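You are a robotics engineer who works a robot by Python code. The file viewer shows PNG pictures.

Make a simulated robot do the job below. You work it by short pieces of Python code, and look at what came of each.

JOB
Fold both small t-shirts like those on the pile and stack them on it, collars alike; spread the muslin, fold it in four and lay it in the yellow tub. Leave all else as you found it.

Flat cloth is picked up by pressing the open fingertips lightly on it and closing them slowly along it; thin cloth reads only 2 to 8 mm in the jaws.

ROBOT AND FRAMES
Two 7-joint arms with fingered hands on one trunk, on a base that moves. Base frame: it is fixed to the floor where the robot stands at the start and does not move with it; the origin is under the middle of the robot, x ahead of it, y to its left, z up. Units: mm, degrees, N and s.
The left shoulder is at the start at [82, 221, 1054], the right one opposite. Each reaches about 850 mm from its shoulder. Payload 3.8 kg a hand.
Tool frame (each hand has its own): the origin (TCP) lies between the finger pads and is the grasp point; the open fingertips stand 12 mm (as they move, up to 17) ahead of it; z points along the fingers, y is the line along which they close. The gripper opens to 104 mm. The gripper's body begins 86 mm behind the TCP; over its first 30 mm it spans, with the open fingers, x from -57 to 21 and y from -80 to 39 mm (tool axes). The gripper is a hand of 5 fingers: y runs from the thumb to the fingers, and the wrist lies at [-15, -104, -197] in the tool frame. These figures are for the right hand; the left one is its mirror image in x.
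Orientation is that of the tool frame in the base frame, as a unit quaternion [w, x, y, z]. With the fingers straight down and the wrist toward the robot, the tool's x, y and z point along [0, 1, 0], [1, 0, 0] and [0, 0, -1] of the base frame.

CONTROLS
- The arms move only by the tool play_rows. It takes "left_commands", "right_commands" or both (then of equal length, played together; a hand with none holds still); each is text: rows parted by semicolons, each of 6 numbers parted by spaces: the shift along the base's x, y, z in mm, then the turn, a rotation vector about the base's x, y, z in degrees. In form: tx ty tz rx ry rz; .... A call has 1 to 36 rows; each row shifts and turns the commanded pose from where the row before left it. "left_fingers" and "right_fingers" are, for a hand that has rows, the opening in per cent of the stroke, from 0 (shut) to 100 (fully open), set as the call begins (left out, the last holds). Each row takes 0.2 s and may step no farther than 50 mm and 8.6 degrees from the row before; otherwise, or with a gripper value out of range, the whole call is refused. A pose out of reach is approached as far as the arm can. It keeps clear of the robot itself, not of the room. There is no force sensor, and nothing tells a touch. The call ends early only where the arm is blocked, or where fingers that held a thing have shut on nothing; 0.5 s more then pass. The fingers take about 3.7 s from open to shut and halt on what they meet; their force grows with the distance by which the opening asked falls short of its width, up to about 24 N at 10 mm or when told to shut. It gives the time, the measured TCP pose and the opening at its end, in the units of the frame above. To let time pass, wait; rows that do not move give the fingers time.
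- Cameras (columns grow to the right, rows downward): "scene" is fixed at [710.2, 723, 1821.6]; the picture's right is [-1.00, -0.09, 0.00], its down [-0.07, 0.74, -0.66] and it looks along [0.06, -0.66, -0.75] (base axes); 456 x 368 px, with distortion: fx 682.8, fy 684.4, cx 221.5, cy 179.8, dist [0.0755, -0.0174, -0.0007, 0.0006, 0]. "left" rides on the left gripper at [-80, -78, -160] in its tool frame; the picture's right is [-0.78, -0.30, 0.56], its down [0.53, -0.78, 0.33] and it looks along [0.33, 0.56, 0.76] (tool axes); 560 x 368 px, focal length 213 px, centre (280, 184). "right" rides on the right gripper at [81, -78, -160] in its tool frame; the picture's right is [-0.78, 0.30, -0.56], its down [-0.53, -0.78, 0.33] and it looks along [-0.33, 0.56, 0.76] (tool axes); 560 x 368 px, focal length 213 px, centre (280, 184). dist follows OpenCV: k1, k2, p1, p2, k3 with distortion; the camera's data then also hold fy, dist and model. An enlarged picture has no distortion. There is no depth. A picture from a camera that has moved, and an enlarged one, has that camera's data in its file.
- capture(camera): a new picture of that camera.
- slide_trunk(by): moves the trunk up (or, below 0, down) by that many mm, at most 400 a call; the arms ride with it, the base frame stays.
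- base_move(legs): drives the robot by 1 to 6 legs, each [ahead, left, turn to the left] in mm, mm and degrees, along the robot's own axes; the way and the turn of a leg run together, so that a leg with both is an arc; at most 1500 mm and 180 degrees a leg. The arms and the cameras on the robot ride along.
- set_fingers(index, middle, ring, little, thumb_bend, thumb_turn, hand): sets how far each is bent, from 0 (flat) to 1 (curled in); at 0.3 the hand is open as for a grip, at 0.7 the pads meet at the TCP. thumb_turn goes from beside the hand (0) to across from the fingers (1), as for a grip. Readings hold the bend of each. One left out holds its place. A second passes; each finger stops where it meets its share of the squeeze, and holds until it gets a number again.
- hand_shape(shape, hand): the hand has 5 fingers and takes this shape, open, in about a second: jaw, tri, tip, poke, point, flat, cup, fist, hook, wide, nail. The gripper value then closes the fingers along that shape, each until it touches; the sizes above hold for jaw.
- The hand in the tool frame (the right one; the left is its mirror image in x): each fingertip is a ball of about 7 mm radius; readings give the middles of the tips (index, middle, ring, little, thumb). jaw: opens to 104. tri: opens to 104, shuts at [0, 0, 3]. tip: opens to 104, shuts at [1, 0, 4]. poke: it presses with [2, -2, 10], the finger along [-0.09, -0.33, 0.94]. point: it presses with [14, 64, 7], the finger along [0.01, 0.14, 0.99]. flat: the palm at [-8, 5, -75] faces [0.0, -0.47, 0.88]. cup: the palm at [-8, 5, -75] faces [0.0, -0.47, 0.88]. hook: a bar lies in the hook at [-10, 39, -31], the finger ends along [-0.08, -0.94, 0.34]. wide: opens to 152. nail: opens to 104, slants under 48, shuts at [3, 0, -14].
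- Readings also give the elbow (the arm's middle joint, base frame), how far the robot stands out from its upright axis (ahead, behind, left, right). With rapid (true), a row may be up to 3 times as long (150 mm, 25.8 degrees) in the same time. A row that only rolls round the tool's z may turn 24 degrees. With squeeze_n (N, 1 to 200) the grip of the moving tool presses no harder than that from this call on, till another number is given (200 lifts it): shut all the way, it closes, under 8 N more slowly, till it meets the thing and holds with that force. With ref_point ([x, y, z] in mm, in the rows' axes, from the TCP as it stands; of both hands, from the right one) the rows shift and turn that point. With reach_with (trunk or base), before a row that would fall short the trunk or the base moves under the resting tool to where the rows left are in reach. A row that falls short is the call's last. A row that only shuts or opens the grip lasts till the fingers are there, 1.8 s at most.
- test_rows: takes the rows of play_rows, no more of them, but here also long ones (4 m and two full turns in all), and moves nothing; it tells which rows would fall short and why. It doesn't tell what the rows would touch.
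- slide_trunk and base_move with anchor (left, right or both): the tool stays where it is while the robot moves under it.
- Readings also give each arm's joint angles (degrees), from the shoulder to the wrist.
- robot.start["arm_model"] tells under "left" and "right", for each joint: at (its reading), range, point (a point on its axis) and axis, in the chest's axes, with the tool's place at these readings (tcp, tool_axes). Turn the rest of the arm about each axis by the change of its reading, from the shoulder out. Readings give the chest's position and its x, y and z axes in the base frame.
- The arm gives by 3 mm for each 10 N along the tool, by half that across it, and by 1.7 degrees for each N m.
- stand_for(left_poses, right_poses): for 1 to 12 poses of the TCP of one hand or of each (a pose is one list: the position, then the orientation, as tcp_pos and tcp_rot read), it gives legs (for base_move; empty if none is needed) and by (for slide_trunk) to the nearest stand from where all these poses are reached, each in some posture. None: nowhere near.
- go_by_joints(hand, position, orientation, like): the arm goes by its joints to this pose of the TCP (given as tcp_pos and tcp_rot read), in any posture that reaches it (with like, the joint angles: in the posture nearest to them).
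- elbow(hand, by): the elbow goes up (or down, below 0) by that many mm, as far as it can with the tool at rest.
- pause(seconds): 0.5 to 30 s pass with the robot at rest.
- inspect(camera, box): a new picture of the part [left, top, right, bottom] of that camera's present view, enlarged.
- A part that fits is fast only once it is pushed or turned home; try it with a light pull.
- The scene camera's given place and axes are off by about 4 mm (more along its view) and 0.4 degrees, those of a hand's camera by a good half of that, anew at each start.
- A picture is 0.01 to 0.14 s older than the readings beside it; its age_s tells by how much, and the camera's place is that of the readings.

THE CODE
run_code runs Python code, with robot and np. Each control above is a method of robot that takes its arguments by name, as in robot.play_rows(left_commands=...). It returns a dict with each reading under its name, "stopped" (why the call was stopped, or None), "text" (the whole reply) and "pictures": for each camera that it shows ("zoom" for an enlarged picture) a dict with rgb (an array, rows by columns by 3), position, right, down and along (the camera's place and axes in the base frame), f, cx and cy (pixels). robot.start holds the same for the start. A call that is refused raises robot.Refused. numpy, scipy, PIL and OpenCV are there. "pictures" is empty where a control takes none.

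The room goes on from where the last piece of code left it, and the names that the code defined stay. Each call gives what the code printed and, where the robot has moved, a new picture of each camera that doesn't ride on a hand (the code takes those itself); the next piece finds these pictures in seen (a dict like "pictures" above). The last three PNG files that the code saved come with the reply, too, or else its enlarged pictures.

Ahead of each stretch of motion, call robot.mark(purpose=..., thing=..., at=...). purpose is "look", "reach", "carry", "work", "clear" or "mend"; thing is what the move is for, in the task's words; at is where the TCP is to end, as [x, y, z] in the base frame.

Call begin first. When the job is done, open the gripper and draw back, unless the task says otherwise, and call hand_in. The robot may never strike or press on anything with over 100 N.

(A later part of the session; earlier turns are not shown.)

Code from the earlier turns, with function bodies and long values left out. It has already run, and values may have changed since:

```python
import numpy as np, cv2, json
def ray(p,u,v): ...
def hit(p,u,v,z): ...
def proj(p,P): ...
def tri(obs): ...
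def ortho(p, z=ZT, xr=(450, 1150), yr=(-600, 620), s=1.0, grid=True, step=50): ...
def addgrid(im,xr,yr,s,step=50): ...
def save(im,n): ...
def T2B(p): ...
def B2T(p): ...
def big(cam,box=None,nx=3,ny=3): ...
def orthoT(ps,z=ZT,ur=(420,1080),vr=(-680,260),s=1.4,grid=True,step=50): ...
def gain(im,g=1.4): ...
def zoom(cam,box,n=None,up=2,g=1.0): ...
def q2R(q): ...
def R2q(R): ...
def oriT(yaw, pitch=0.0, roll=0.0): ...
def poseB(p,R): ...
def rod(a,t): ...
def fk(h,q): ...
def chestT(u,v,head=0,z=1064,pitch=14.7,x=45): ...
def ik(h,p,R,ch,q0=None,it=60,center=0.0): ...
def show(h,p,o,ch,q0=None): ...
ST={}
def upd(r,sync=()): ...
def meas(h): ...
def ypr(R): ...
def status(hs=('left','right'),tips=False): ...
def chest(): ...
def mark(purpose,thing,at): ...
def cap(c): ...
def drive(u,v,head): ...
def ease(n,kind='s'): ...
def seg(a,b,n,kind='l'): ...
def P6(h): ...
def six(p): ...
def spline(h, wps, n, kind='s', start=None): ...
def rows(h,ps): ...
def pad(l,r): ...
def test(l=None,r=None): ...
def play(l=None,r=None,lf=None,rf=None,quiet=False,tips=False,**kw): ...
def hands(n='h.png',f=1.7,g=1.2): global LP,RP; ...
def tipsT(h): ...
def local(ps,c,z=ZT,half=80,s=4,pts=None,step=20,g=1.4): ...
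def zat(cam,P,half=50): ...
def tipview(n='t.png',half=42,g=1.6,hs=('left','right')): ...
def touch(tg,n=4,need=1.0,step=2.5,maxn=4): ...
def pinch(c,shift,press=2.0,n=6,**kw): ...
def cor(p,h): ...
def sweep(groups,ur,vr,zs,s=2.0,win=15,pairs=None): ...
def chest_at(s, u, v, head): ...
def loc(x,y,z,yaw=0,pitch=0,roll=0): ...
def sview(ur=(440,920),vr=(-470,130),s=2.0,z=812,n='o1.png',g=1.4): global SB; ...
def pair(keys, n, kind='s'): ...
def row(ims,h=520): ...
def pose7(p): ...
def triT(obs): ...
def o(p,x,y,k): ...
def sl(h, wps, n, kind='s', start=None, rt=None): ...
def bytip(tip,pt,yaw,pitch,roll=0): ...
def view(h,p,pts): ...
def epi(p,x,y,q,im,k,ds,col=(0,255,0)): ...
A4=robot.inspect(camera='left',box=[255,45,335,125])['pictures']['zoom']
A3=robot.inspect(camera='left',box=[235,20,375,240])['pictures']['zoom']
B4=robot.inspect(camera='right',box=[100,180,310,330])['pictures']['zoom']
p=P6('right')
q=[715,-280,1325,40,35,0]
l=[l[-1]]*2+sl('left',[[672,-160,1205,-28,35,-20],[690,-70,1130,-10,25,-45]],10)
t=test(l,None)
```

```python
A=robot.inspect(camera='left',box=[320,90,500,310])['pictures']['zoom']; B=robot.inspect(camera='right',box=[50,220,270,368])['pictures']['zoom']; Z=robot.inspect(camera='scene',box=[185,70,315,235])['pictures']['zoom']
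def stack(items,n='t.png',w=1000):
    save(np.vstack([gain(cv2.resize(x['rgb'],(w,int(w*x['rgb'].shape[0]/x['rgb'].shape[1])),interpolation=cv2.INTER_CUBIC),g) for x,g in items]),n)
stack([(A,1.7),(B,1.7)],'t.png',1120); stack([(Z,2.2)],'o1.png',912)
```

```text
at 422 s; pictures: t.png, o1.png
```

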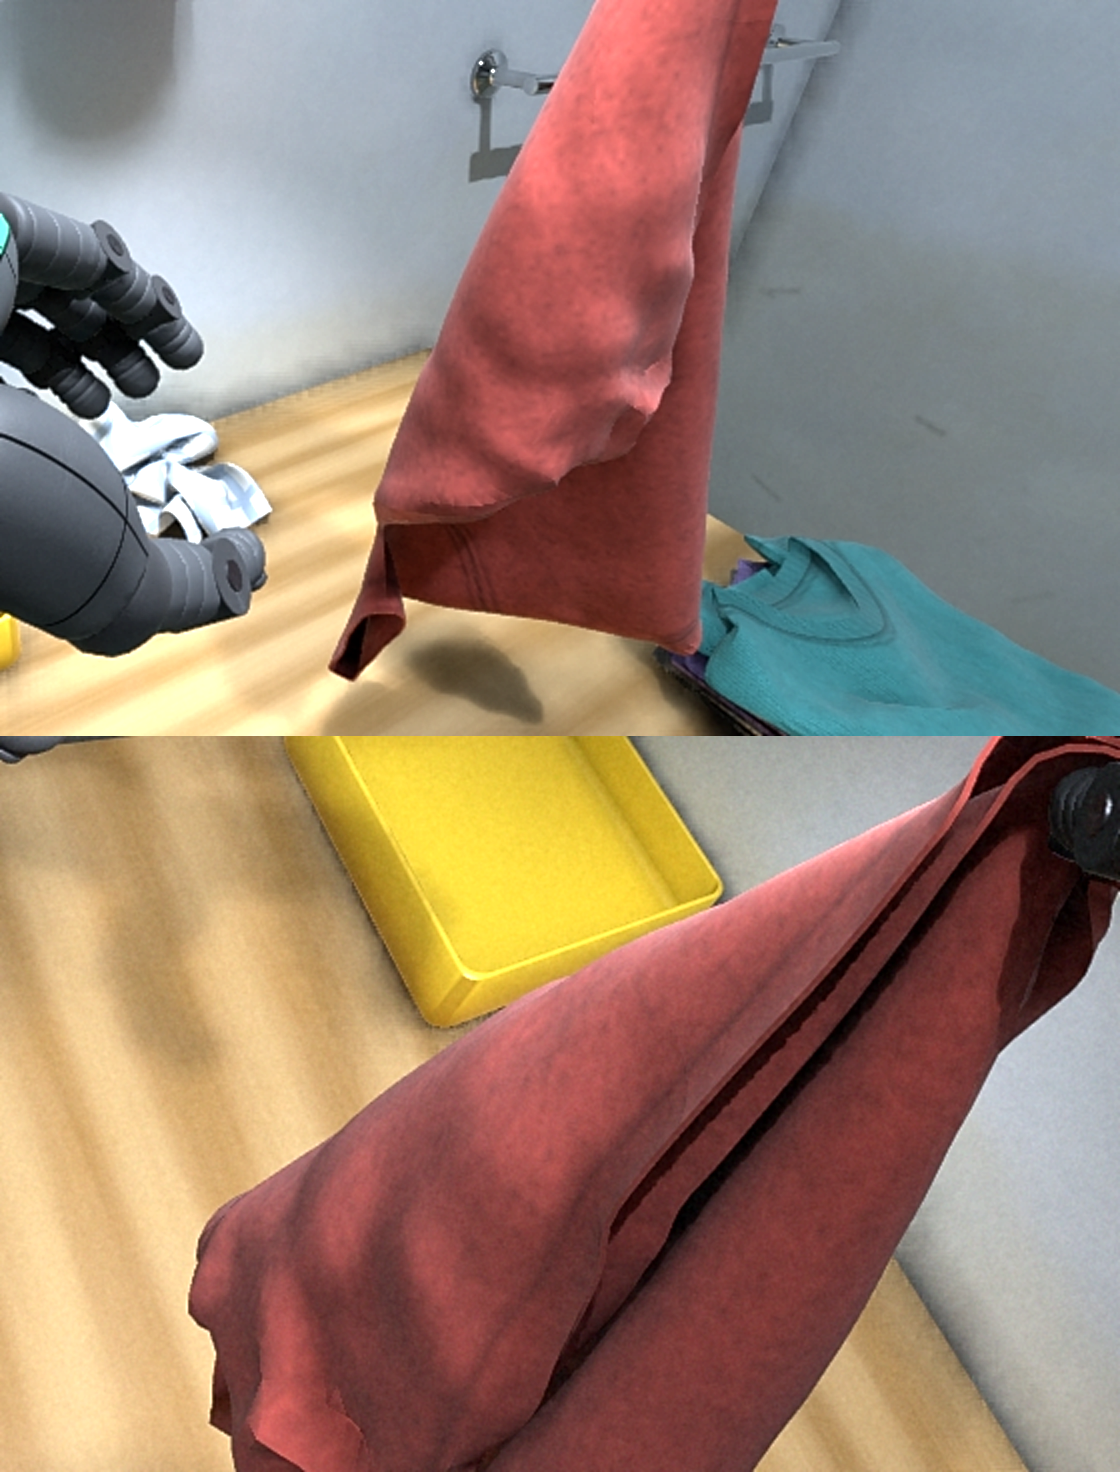

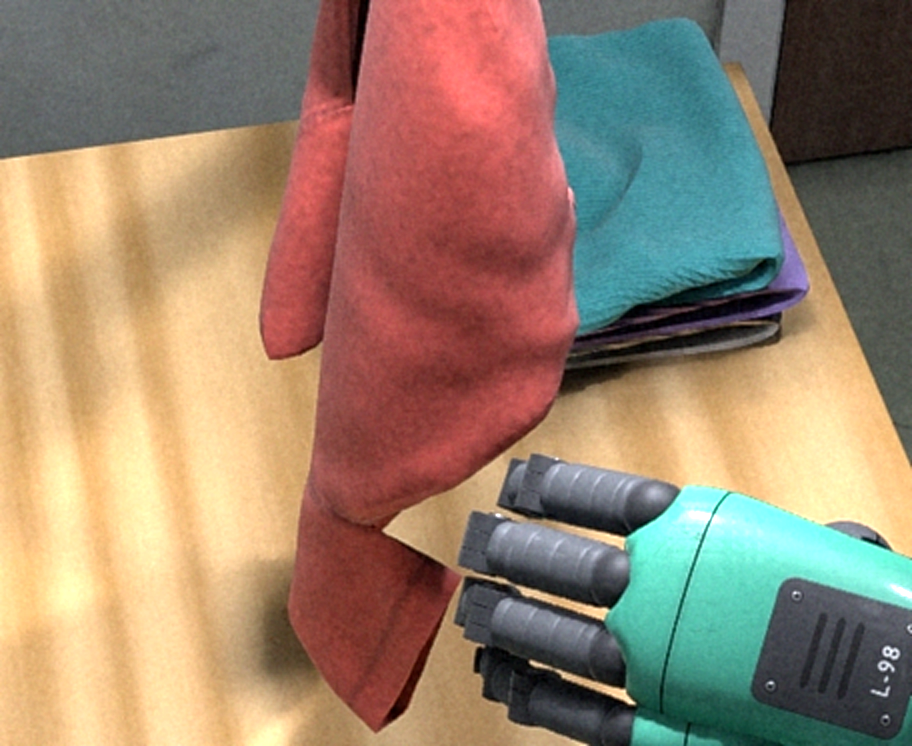

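```python
ch=chest()
for p in([715,-300,1320,-35,30,0],[715,-300,1320,-45,35,0],[715,-320,1310,-55,35,0],[715,-320,1310,-55,25,15],[700,-330,1300,-60,40,0]):
    show('right',p[:3],p[3:],ch,ST['right_joint angles'])
    t=test(None,spline('right',[p],14))
```

```text
right [715, -300, 1320] [-35, 30, 0] err 0 marg 16 [ 148.   12. -104.   76.   69.  -99.   83.] [ 380. -473. 1359.]
right 14 max step 1.8 mm 6.7 deg
every row is in reach
right fingertips at the last pose, as now bent (base frame): [[778.0, -91.0, 1318.0], [765.0, -105.0, 1316.0], [760.0, -120.0, 1318.0], [752.0, -133.0, 1331.0], [765.0, -90.0, 1312.0]]
right [715, -300, 1320] [-45, 35, 0] err 0 marg 12 [ 151.    4. -113.   71.   71. -103.   89.] [ 373. -433. 1368.]
right 14 max step 1.8 mm 7.6 deg
every row is in reach
right fingertips at the last pose, as now bent (base frame): [[779.0, -92.0, 1319.0], [764.0, -104.0, 1316.0], [756.0, -119.0, 1318.0], [744.0, -129.0, 1331.0], [767.0, -90.0, 1311.0]]
right [715, -320, 1310] [-55, 35, 0] err 0 marg 9 [ 152.   -0. -120.   65.   77. -106.   92.] [ 373. -410. 1367.]
right 14 max step 3.8 mm 8.4 deg
every row is in reach
right fingertips at the last pose, as now bent (base frame): [[785.0, -113.0, 1309.0], [767.0, -122.0, 1306.0], [758.0, -135.0, 1309.0], [744.0, -143.0, 1321.0], [773.0, -109.0, 1302.0]]
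right [715, -320, 1310] [-55, 25, 15] err 0 marg 14 [ 151.   13. -110.   76.   76. -101.  102.] [ 371. -475. 1366.]
right 14 max step 3.8 mm 7.9 deg
every row is in reach
right fingertips at the last pose, as now bent (base frame): [[784.0, -112.0, 1309.0], [768.0, -122.0, 1303.0], [760.0, -136.0, 1302.0], [748.0, -149.0, 1311.0], [772.0, -107.0, 1303.0]]
right [700, -330, 1300] [-60, 40, 0] err 0 marg 6 [ 154.   -2. -125.   70.   79. -109.   98.] [ 364. -403. 1373.]
right 14 max step 5.1 mm 8.9 deg
every row is in reach
right fingertips at the last pose, as now bent (base frame): [[773.0, -127.0, 1299.0], [755.0, -135.0, 1295.0], [744.0, -147.0, 1298.0], [729.0, -153.0, 1310.0], [762.0, -122.0, 1291.0]]
at 422 s; pictures: scene
```

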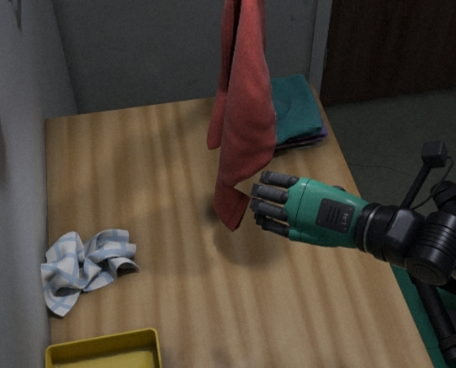

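```python
mark('reach','red t-shirt: the free hem corner',[650,-160,1120])
r=spline('right',[[745,-305,1315,-55,25,15]],16); l=sl('left',[[655,-140,1120,30,10,-60]],16)
t=test(l,r)
if t['text'].startswith('every'):
    play(l,r); robot.pause(seconds=1); hands()
```

```text
left 16 max step 6.1 mm 3.2 deg
right 16 max step 3.1 mm 6.9 deg
every row is in reach
left fingertips at the last pose, as now bent (base frame): [[694.0, 59.0, 1129.0], [689.0, 68.0, 1115.0], [684.0, 77.0, 1103.0], [672.0, 92.0, 1095.0], [650.0, 19.0, 1113.0]]
right fingertips at the last pose, as now bent (base frame): [[809.0, -89.0, 1314.0], [793.0, -99.0, 1308.0], [785.0, -113.0, 1306.0], [773.0, -126.0, 1316.0], [797.0, -84.0, 1308.0]]
t 426.0 stopped None base [ 139. -213.] -0.8 chest [ 150. -213. 1148.] [-221.0, 236.0]
  left [ 655.8 -141.6 1120. ] [ 29.8   9.9 -60.1] dev [ 0.8 -1.6  0. ] w 47.6 q [ 57.  53. -39. 138.  27. -72. 115.] elb [ 357.  225. 1034.]
  right [ 745.  -304.7 1314.4] [-54.8  25.   15. ] dev [-0.   0.3 -0.6] w 0.0 q [ 132.    9.  -85.   65.   48. -112.   91.] elb [ 429. -454. 1305.]
at 427 s; pictures: scene, h.png
```

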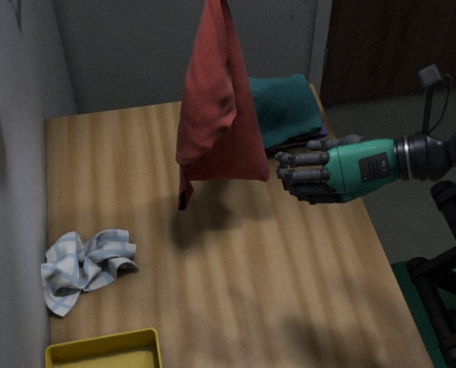

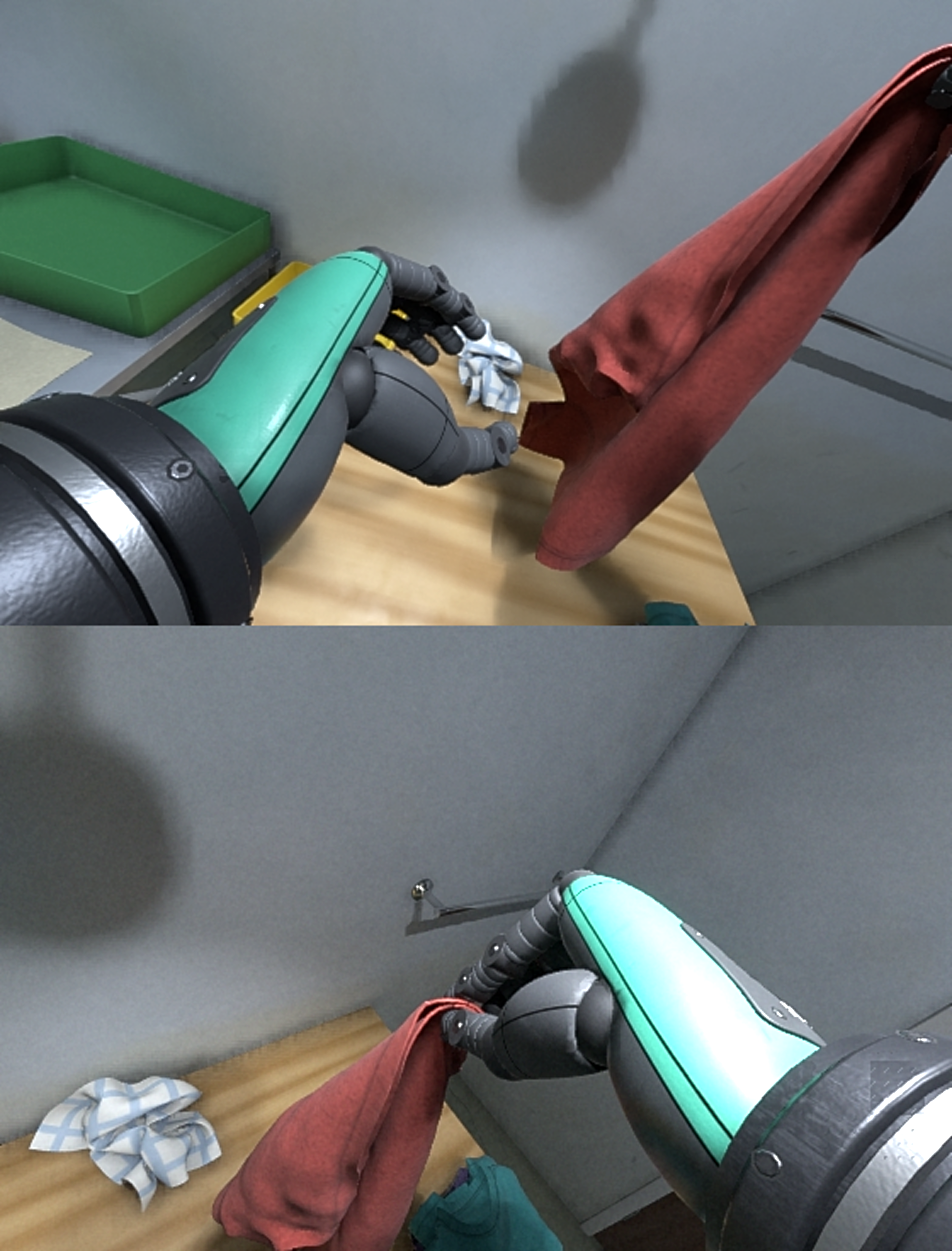

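```python
A=robot.inspect(camera='left',box=[315,130,475,270])['pictures']['zoom']; B=robot.inspect(camera='right',box=[120,270,270,368])['pictures']['zoom']; Z=robot.inspect(camera='scene',box=[165,70,275,190])['pictures']['zoom']
stack([(A,2),(B,1.9)],'t.png',1120); stack([(Z,2.2)],'o1.png',912)
```

```text
at 427 s; pictures: t.png, o1.png
```

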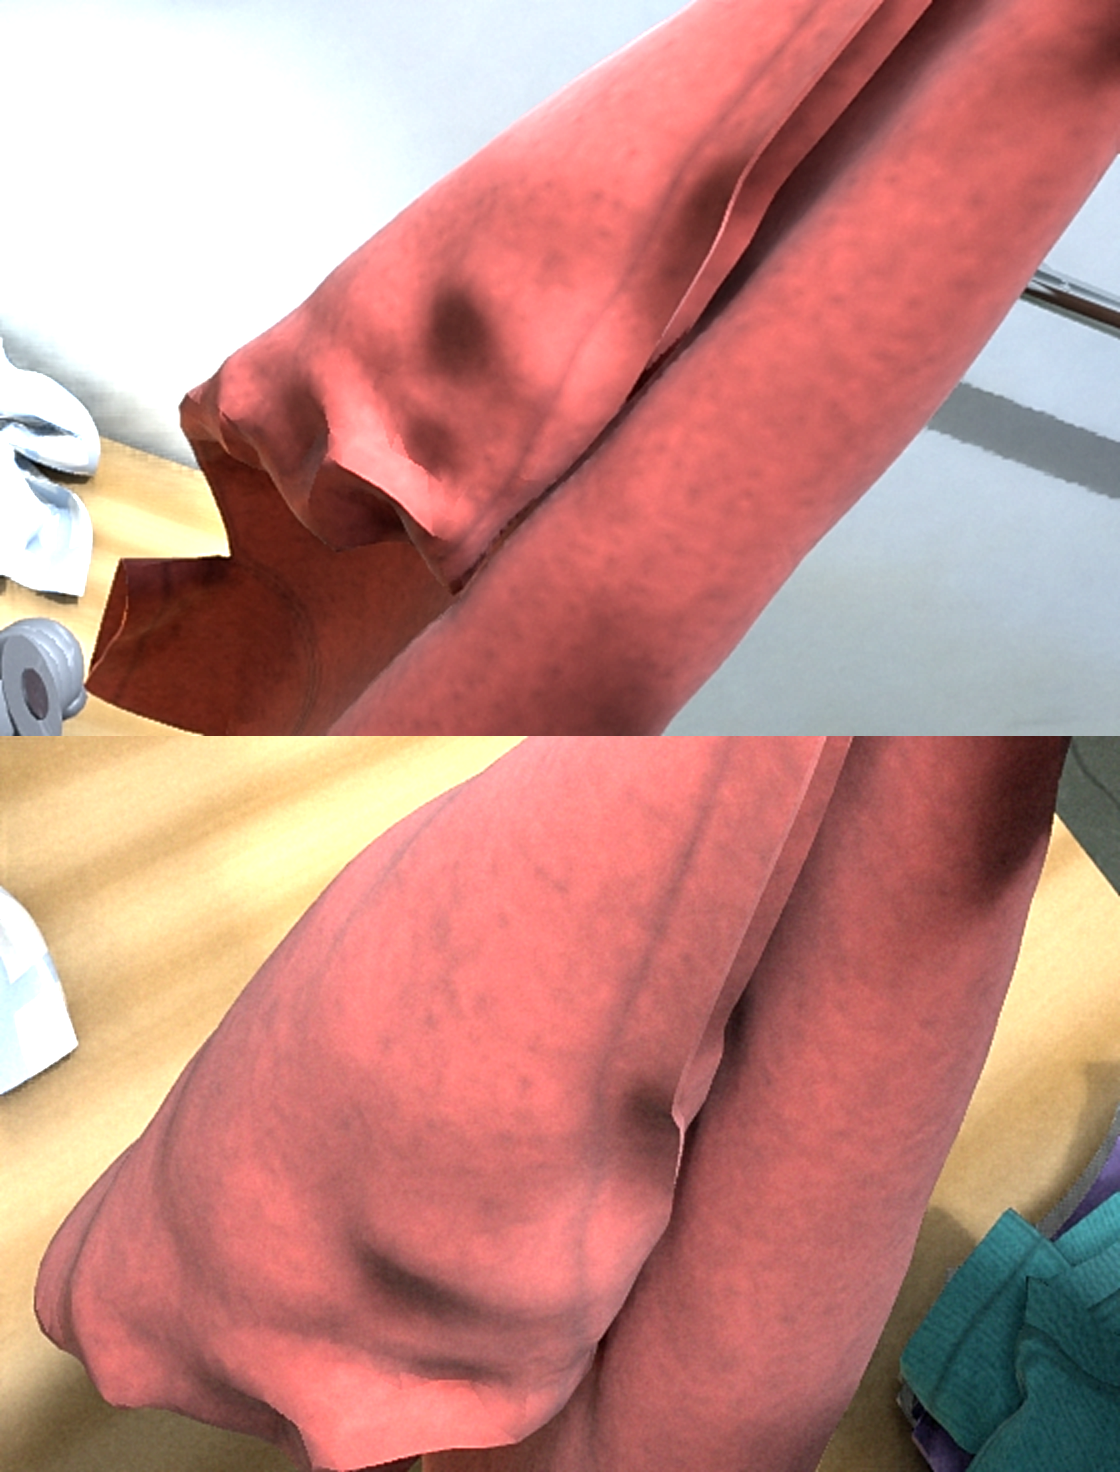

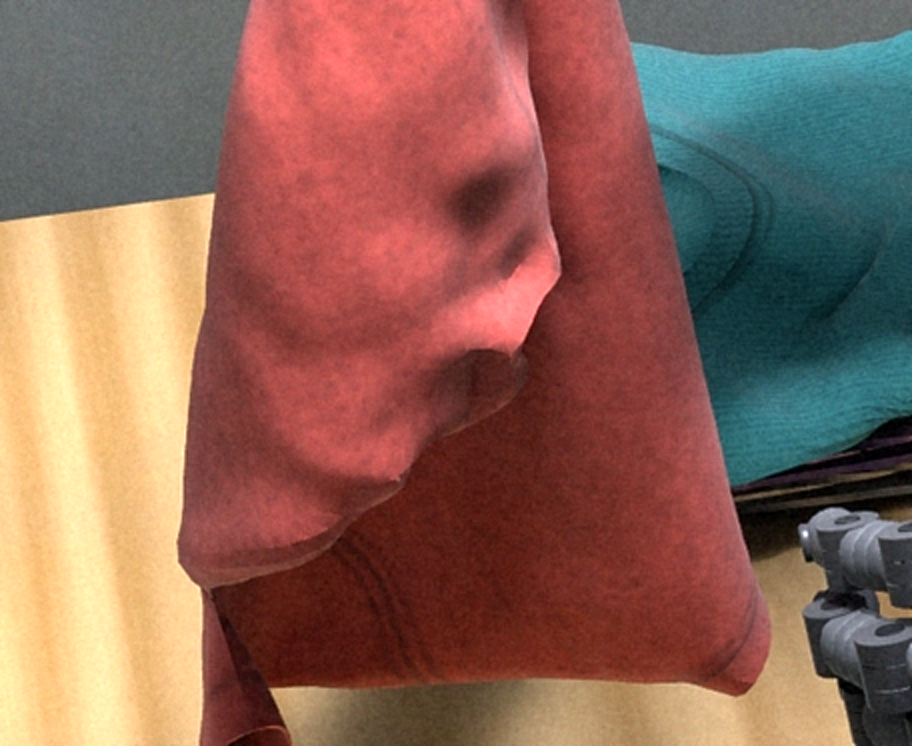

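```python
print('peak',triT([o(A,328,445,2),o(Z,515,355,2)]),triT([o(A,328,445,2),o(B,310,1468-736,2),o(Z,515,355,2)]))
print('knee',triT([o(A,440,540,2),o(Z,558,272,2)]),triT([o(A,440,540,2),o(B,520,1440-736,2),o(Z,558,272,2)]))
print('hem kink',triT([o(A,745,175,2),o(B,680,1115-736,2)]))
print('hem2',triT([o(A,655,355,2),o(B,665,1225-736,2)]))
print('seam',triT([o(A,338,550,2),o(Z,520,385,2)]),triT([o(A,222,415,2),o(Z,400,480,2)]),triT([o(A,185,400,2),o(Z,200,580,2)]))
print('cone tip',triT([o(LP,560,570,1.7),o(Z,745,692,2)]))
for s in range(220,330,15):
    o_,d=ray(A,455/2,595/2); X=o_+d*s; print(s,B2T(X).round(),(proj(Z,X)[0]*2).round(),(proj(B,X)[0]*2+[0,736]).round())
print(B2T(A['position']))
```

```text
peak (array([ 733.7, -232.8, 1098.3]), [1.0, 1.0]) (array([ 736.4, -234.3, 1097.3]), [0.6, 3.5, 3.3])
knee (array([ 717.1, -261.8, 1095.8]), [0.4, 0.4]) (array([ 719.5, -262. , 1095.3]), [1.5, 3.6, 2.5])
hem kink (array([ 731.3, -266.4, 1197.7]), [0.9, 0.9])
hem2 (array([ 726. , -274.4, 1157. ]), [2.0, 2.0])
seam (array([ 729. , -250.2, 1071.1]), [1.4, 1.4]) (array([ 764.7, -219.7, 1073.3]), [0.8, 0.8]) (array([ 814.7, -228.6, 1037.5]), [0.7, 0.7])
cone tip (array([ 660.8, -280.1,  918. ]), [9.7, 9.7])
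220 [ 658. -225. 1133.] [834. 228.] [ 574. 2121.]
235 [ 667. -233. 1125.] [785. 236.] [ 579. 1970.]
250 [ 677. -242. 1116.] [738. 244.] [ 584. 1838.]
265 [ 686. -250. 1108.] [691. 252.] [ 588. 1723.]
280 [ 696. -258. 1100.] [645. 259.] [ 591. 1621.]
295 [ 705. -266. 1092.] [600. 266.] [ 594. 1530.]
310 [ 715. -274. 1083.] [556. 274.] [ 597. 1448.]
325 [ 724. -282. 1075.] [513. 281.] [ 599. 1375.]
[ 517.46276    -106.83118464 1254.2       ]
at 427 s; pictures: none, as the robot has not moved
```

```python
ch=chest(); th100=[0,-60,2]
for yaw,p in((-15,105),(-25,105),(-15,95)):
    q=bytip(th100,[738,-262,1059],yaw,p); print(q.round()); show('left',q[:3],q[3:],ch,ST['left_joint angles'])
pre=bytip(th100,[700,-250,1057],-18,104)
l=sl('left',[[655,-190,1118,10,60,-30],pre],16)
t=test(l,None)
print(view('left',pre,[[718,-277,1080],[729,-250,1071],[726,-274,1157]]))
```

```text
[ 721. -257. 1116.  -15.  105.    0.]
left [ 721.1339746  -257.48076211 1116.43791149] [-15. 105.   0.] err 0 marg 46 [ 62.  24. -77.  95. -91. -69. 121.] [423.  95. 982.]
[ 722. -255. 1116.  -25.  105.    0.]
left [ 722.17496484 -254.62066492 1116.43791149] [-25. 105.   0.] err 0 marg 38 [ 60.  27. -73.  95. -97. -61. 134.] [414. 112. 980.]
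[ 731. -260. 1119.  -15.   95.    0.]
left [ 731.02434066 -260.13087771 1118.5973704 ] [-15.  95.   0.] err 0 marg 43 [ 64.  26. -76. 101. -77. -63. 111.] [426. 106. 994.]
left 16 max step 10.0 mm 7.6 deg
every row is in reach
left fingertips at the last pose, as now bent (base frame): [[722.0, -56.0, 1146.0], [721.0, -39.0, 1146.0], [719.0, -23.0, 1146.0], [707.0, -7.0, 1144.0], [736.0, -51.0, 1086.0]]
(array([ 530., -280., 1000.]), array([[337., 263.],
       [314., 287.],
       [313., 204.]]))
at 427 s; pictures: scene
```

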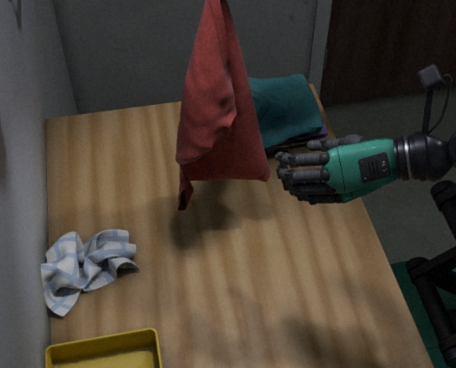

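```python
mark('reach','red t-shirt: the free hem corner',list(pre[:3]))
play(l,None,lf=100,tips=True); print(tipsT('left').round())
A5=zat('left',[722,-262,1090],75); Z=robot.inspect(camera='scene',box=[165,70,305,200])['pictures']['zoom']
stack([(A5,2),(Z,2.2)],'t.png',1000)
```

```text
t 431.1 stopped None base [ 139. -213.] -0.8 chest [ 150. -213. 1148.] [-221.0, 236.0]
  left [ 684.3 -246.4 1114.7] [162.4  76.  179.6] dev [-0.1 -1.5 -0. ] w 96.6 q [ 60.  30. -78. 105. -90. -69. 119.] elb [410. 125. 983.]
    tips [[-6.1, 56.7, 3.0], [11.2, 59.1, 3.8], [28.0, 59.5, 0.1], [42.3, 56.8, -19.0], [0.3, -58.7, 1.4]] [0.31, 0.3, 0.3, 0.3, 0.35, 0.97]
[[ 672. -249. 1170.]
 [ 678. -233. 1173.]
 [ 679. -215. 1173.]
 [ 667. -196. 1165.]
 [ 699. -251. 1058.]]
at 433 s; pictures: scene, t.png
```

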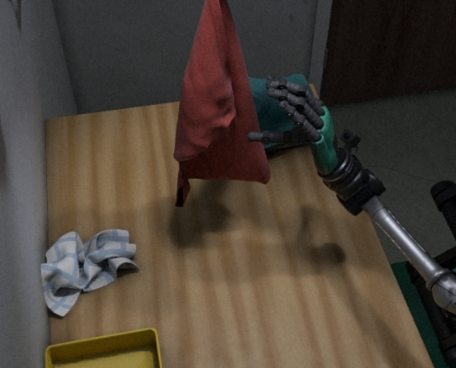

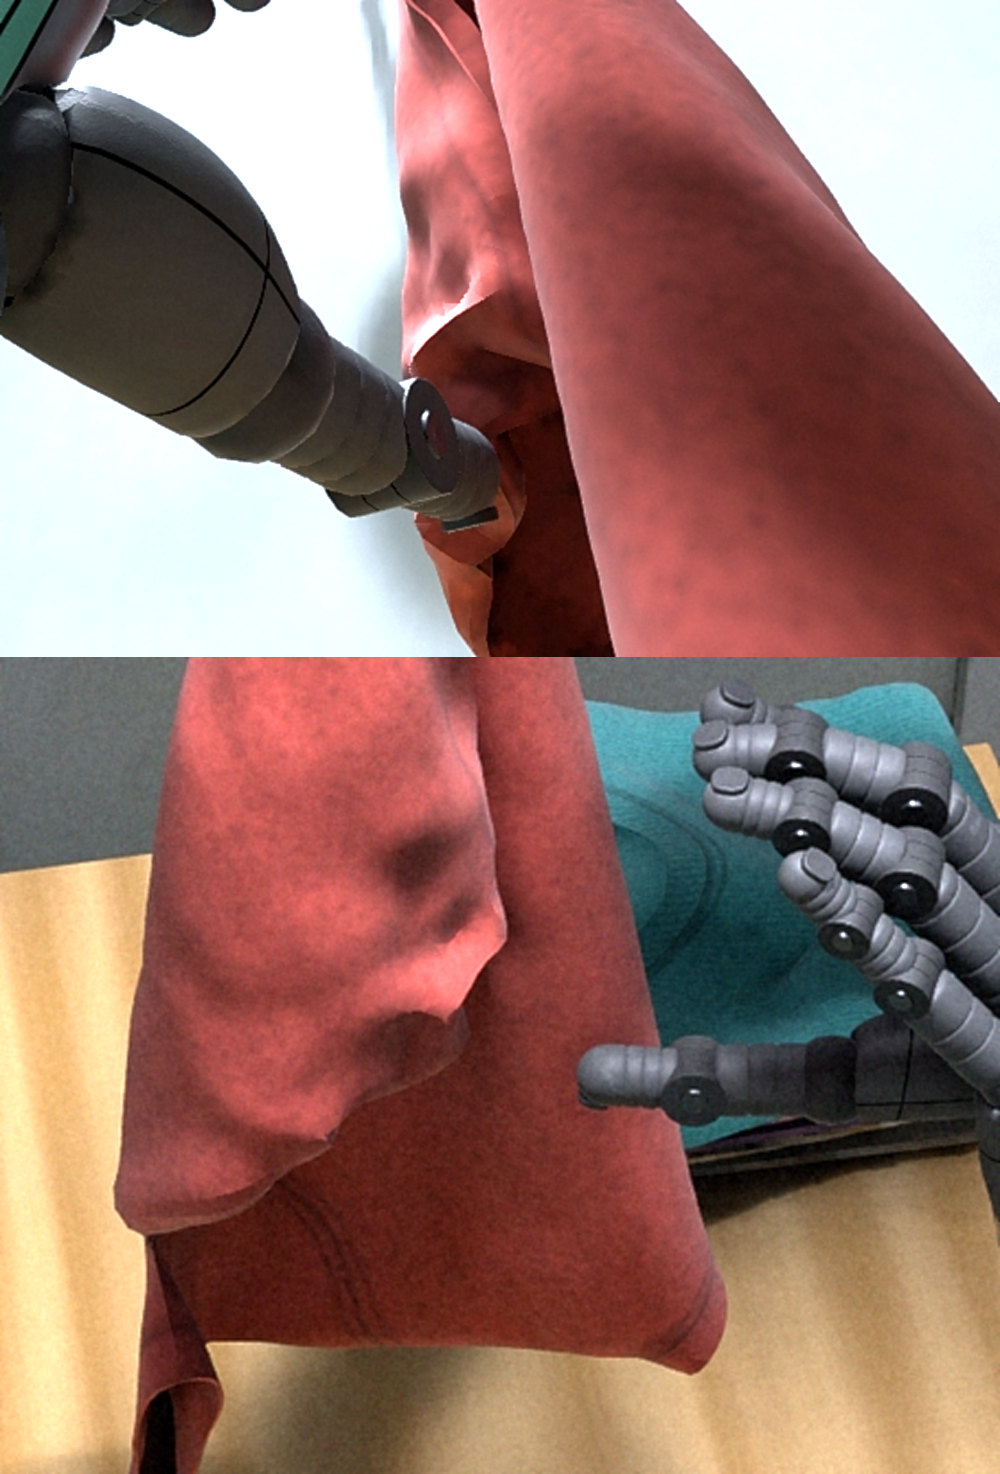

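```python
k=1000/560; kz=1000/456
print('low',triT([o(A,338,550,2),o(A5,497,432,k)]), triT([o(A5,497,432,k),o(Z,462,1050-657,kz)]))
print('peak',triT([o(A,328,445,2),o(A5,410,362,k)]),triT([o(A5,410,362,k),o(Z,447,1020-657,kz)]))
print('knee',triT([o(A,400,505,2),o(A5,497,292,k)]))
print('thumb',triT([o(A5,472,462,k),o(Z,603,1070-657,kz)]))
im=gain(cv2.resize(A5['rgb'],None,fx=2,fy=2,interpolation=cv2.INTER_CUBIC),2.2).copy()
epi(A,455/2,595/2,A5,im,2,range(290,341,10)); epi(A,338/2,550/2,A5,im,2,range(290,351,10),(255,255,0)); epi(A,410/2,540/2,A5,im,2,range(300,351,10),(0,255,255))
save(im,'t.png')
```

```text
low (array([ 729. , -252.7, 1072.9]), [1.7, 1.7]) (array([ 730.3, -251.6, 1071.7]), [3.5, 3.5])
peak (array([ 737.6, -236.7, 1096.8]), [1.2, 1.2]) (array([ 737.1, -236.5, 1095.6]), [2.0, 2.0])
knee (array([ 725.2, -258.6, 1097.6]), [5.3, 5.3])
thumb (array([ 694.1, -251.8, 1056.1]), [2.1, 2.1])
290 [ 702. -263. 1094.]; 300 [ 709. -268. 1089.]; 310 [ 715. -274. 1083.]; 320 [ 721. -279. 1078.]; 330 [ 728. -285. 1072.]; 340 [ 734. -290. 1067.]; 
290 [ 713. -240. 1086.]; 300 [ 719. -245. 1080.]; 310 [ 726. -249. 1075.]; 320 [ 733. -254. 1069.]; 330 [ 740. -258. 1063.]; 340 [ 746. -263. 1057.]; 350 [ 753. -268. 1051.]; 
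300 [ 719. -258. 1091.]; 310 [ 726. -263. 1086.]; 320 [ 733. -268. 1080.]; 330 [ 739. -273. 1075.]; 340 [ 746. -278. 1069.]; 350 [ 753. -283. 1064.];
at 433 s; pictures: t.png
```

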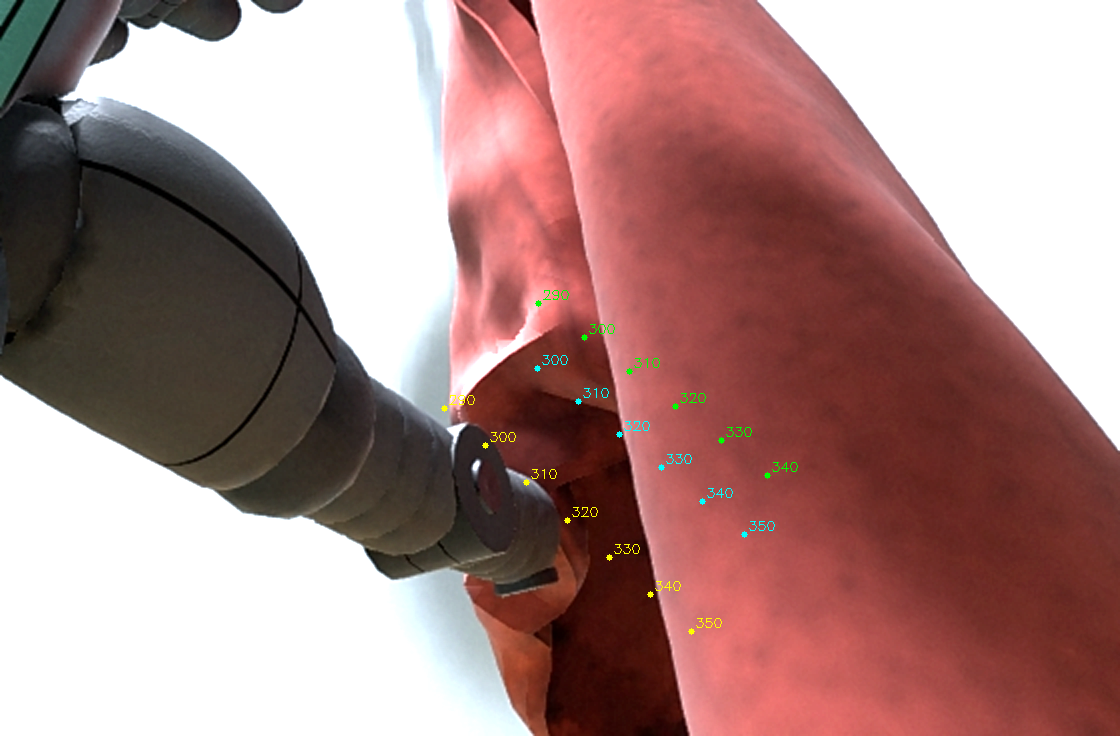

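```python
th=[0,-58.7,1.4]
a=bytip(th,[748,-263,1060],-18,110)
l=sl('left',[a],5); play(l,None,quiet=True)
th2=[0,-25,3]; b=bytip(th2,[749,-263,1072],-18,112)
l=sl('left',[b],11,kind='l'); play(l,None,lf=35,tips=True); print(tipsT('left').round())
A5=zat('left',[730,-262,1090],60); Z=robot.inspect(camera='scene',box=[175,80,275,170])['pictures']['zoom']; B=robot.inspect(camera='right',box=[120,270,270,368])['pictures']['zoom']
stack([(A5,2.2),(Z,2.2)],'t.png',1000); stack([(B,1.8)],'o1.png',1000)
```

```text
t 439.2 stopped None base [ 139. -213.] -0.8 chest [ 151. -213. 1148.] [-221.0, 236.0]
  left [ 737.2 -260.7 1093.5] [ 161.1   68.  -179.2] dev [-0.3 -1.4 -0.6] w 22.1 q [  63.   19.  -80.   81. -100.  -75.  135.] elb [431.  72. 982.]
    tips [[-6.8, 18.0, 3.4], [10.8, 16.7, 3.8], [26.4, 13.3, -0.3], [43.2, 15.6, -12.3], [0.2, -18.0, 1.3]] [0.61, 0.62, 0.66, 0.66, 0.61, 1.0]
[[ 732. -266. 1112.]
 [ 738. -249. 1110.]
 [ 740. -234. 1106.]
 [ 734. -214. 1103.]
 [ 745. -263. 1077.]]
at 440 s; pictures: scene, t.png, o1.png
```

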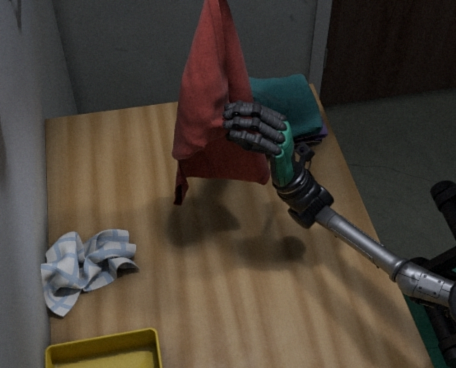

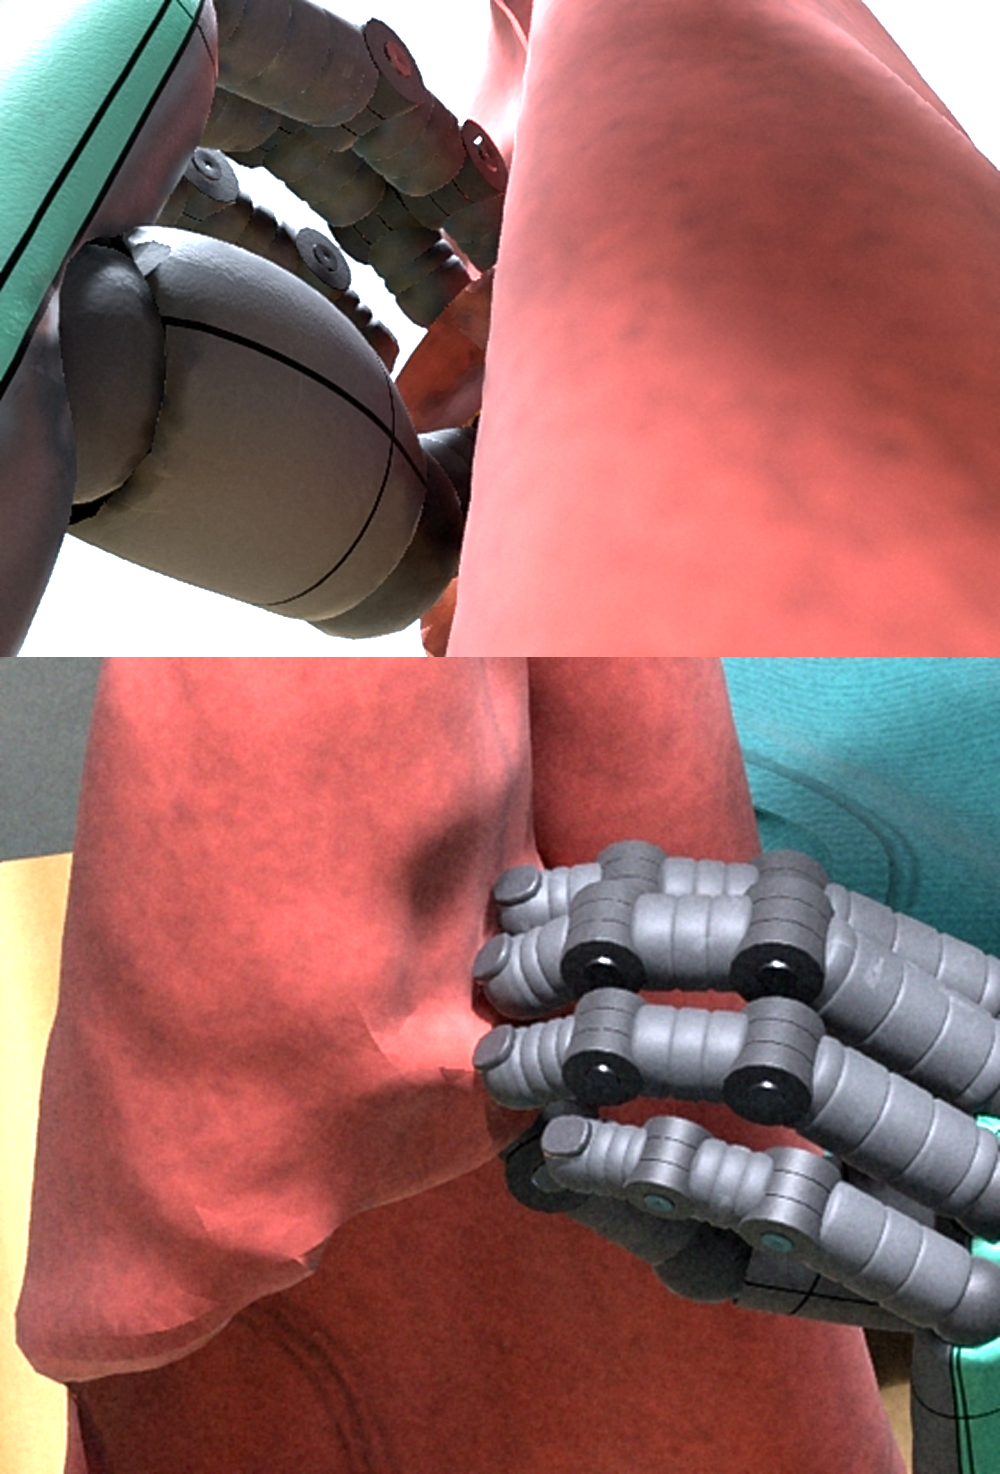

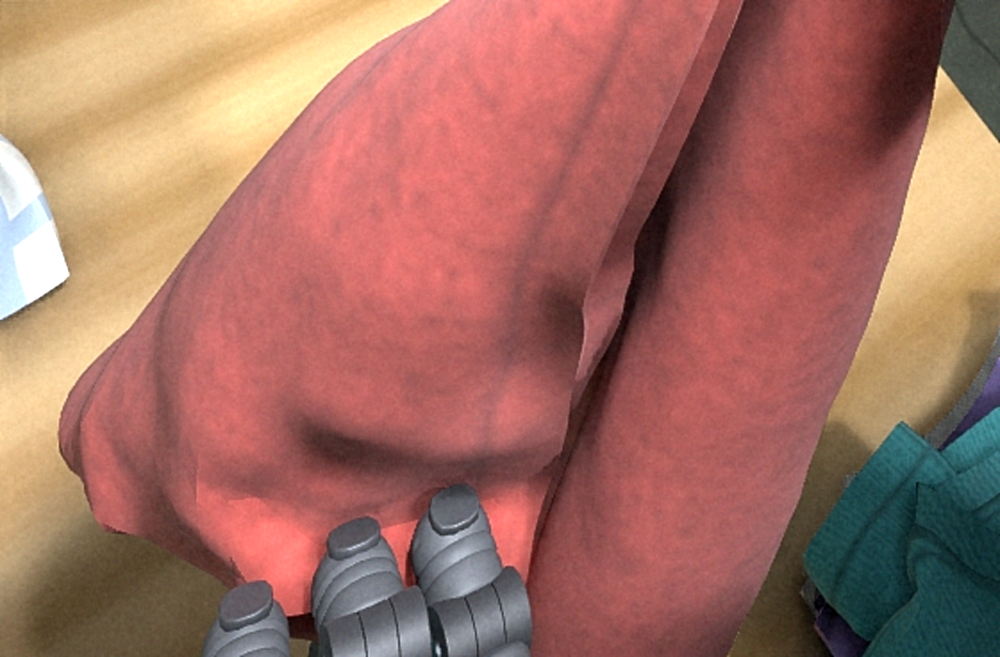

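```python
p=P6('left'); q=p+[3,0,0,0,0,0]
play([q]*7,None,lf=0,tips=True,squeeze_n=20)
mark('work','red t-shirt: open it out between both hem corners',[640,-60,1275])
l=sl('left',[[722,-225,1098,-25,100,0]],5); play(l,None,tips=True)
A5=zat('left',[722,-225,1098],80); Z=robot.inspect(camera='scene',box=[165,70,305,200])['pictures']['zoom']; B=robot.inspect(camera='right',box=[100,250,280,368])['pictures']['zoom']
stack([(A5,2.2),(Z,2.2)],'t.png',1000); stack([(B,1.8)],'o1.png',1000)
```

```text
t 441.6 stopped None base [ 139. -213.] -0.8 chest [ 151. -213. 1148.] [-221.0, 236.0]
  left [ 740.4 -260.5 1093.6] [ 161.1   68.  -179.2] dev [-0.  -1.3 -0.5] w 5.9 q [  63.   19.  -80.   80. -100.  -75.  135.] elb [432.  69. 983.]
    tips [[-6.7, 10.5, 4.0], [11.3, 8.2, 2.7], [26.6, 5.2, 0.0], [43.2, 7.7, -11.4], [0.2, -2.1, 0.2]] [0.68, 0.69, 0.71, 0.71, 0.69, 1.0]
t 443.4 stopped None base [ 139. -213.] -0.8 chest [ 151. -213. 1148.] [-221.0, 236.0]
  left [ 721.8 -226.3 1097.8] [ 153.6   80.  -178.8] dev [-0.2 -1.3 -0.2] w 5.6 q [ 64.  35. -80. 101. -89. -63. 134.] elb [ 409.  147. 1002.]
    tips [[-5.2, 11.1, 4.2], [11.4, 8.7, 3.1], [26.6, 5.2, 0.0], [42.9, 6.3, -11.8], [0.2, -3.0, -0.1]] [0.68, 0.69, 0.71, 0.71, 0.69, 1.0]
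at 444 s; pictures: scene, t.png, o1.png
```

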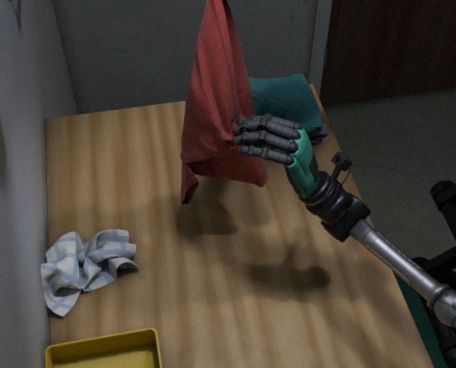

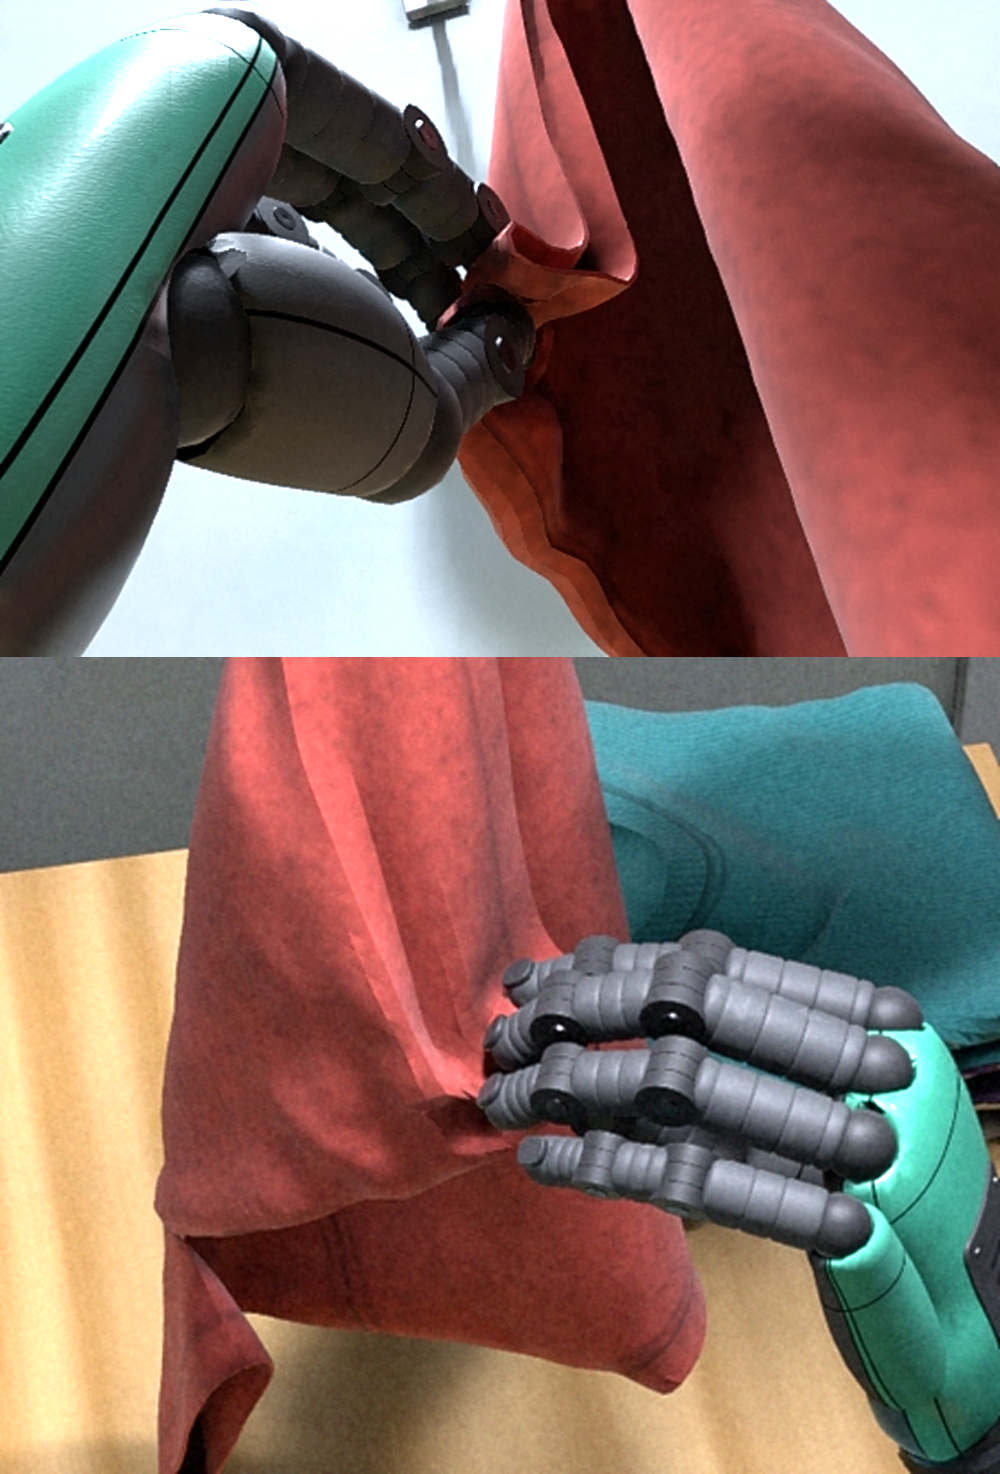

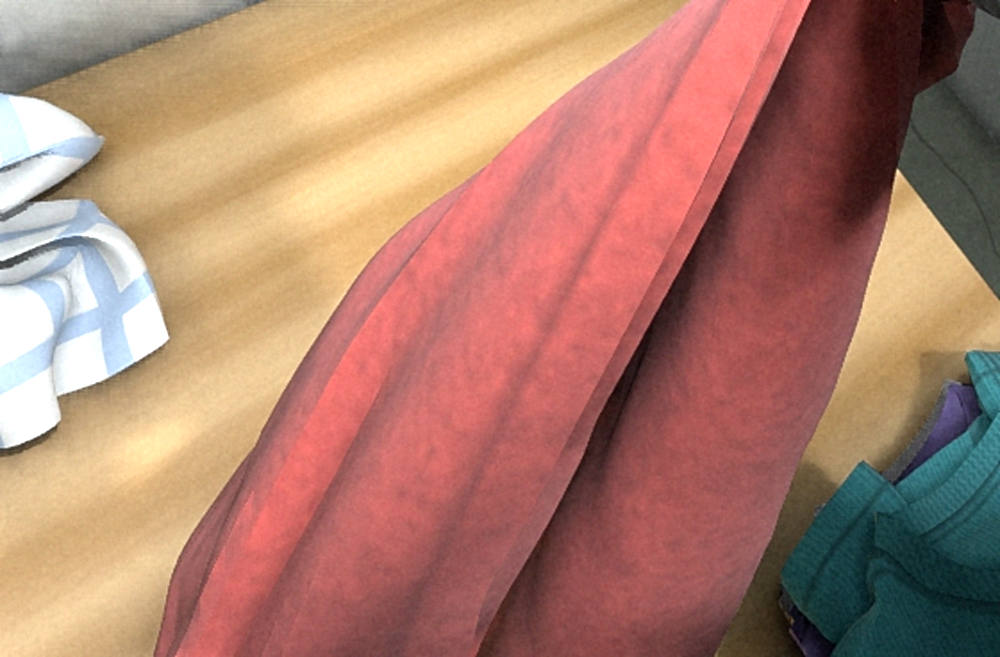

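```python
n=20
r=sl('right',[[700,-305,1300,-20,25,15],[640,-304,1275,12,25,15]],n)
l=sl('left',[[700,-150,1150,-25,75,-15],[665,-95,1220,-18,48,-32],[640,-78,1282,-12,28,-40]],n)
print([round(np.linalg.norm(a[:3]-b[:3])) for a,b in zip(l,r)])
t=test(l,r)
if t['text'].startswith('every'):
    play(l,r,tips=True); hands()
```

```text
[231, 230, 228, 226, 224, 223, 221, 220, 219, 219, 220, 221, 221, 221, 222, 222, 223, 224, 225, 226]
left 20 max step 16.8 mm 4.9 deg
right 20 max step 7.7 mm 4.2 deg
every row is in reach
left fingertips at the last pose, as now bent (base frame): [[647.0, 92.0, 1287.0], [648.0, 105.0, 1277.0], [648.0, 120.0, 1269.0], [648.0, 140.0, 1269.0], [634.0, 98.0, 1281.0]]
right fingertips at the last pose, as now bent (base frame): [[701.0, -109.0, 1274.0], [704.0, -128.0, 1268.0], [714.0, -141.0, 1266.0], [721.0, -157.0, 1276.0], [692.0, -119.0, 1268.0]]
t 449.9 stopped None base [ 139. -213.] -0.8 chest [ 150. -213. 1148.] [-221.0, 236.0]
  left [ 639.6  -79.1 1282. ] [-12.1  27.7 -40.1] dev [-0.4 -1.1  0. ] w 3.9 q [ 142.   73. -101.  112.  115.  -39.   36.] elb [ 283.  277. 1217.]
    tips [[-5.8, 9.2, 3.8], [10.6, 8.0, 4.2], [27.1, 4.5, -0.4], [43.3, 4.9, -11.4], [0.2, -3.0, -0.1]] [0.68, 0.7, 0.71, 0.71, 0.69, 1.0]
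  right [ 640.4 -303.5 1275. ] [11.9 24.9 15.3] dev [0.4 0.5 0. ] w 0.0 q [117.  52. -64. 112.  78. -72.  55.] elb [ 367. -653. 1219.]
    tips [[5.4, 5.0, 4.6], [-11.5, -2.4, 3.0], [-27.8, -1.2, 0.6], [-43.5, 1.4, -11.6], [1.3, -8.8, 4.1]] [0.67, 0.72, 0.72, 0.72, 0.7, 1.0]
at 451 s; pictures: scene, h.png
```

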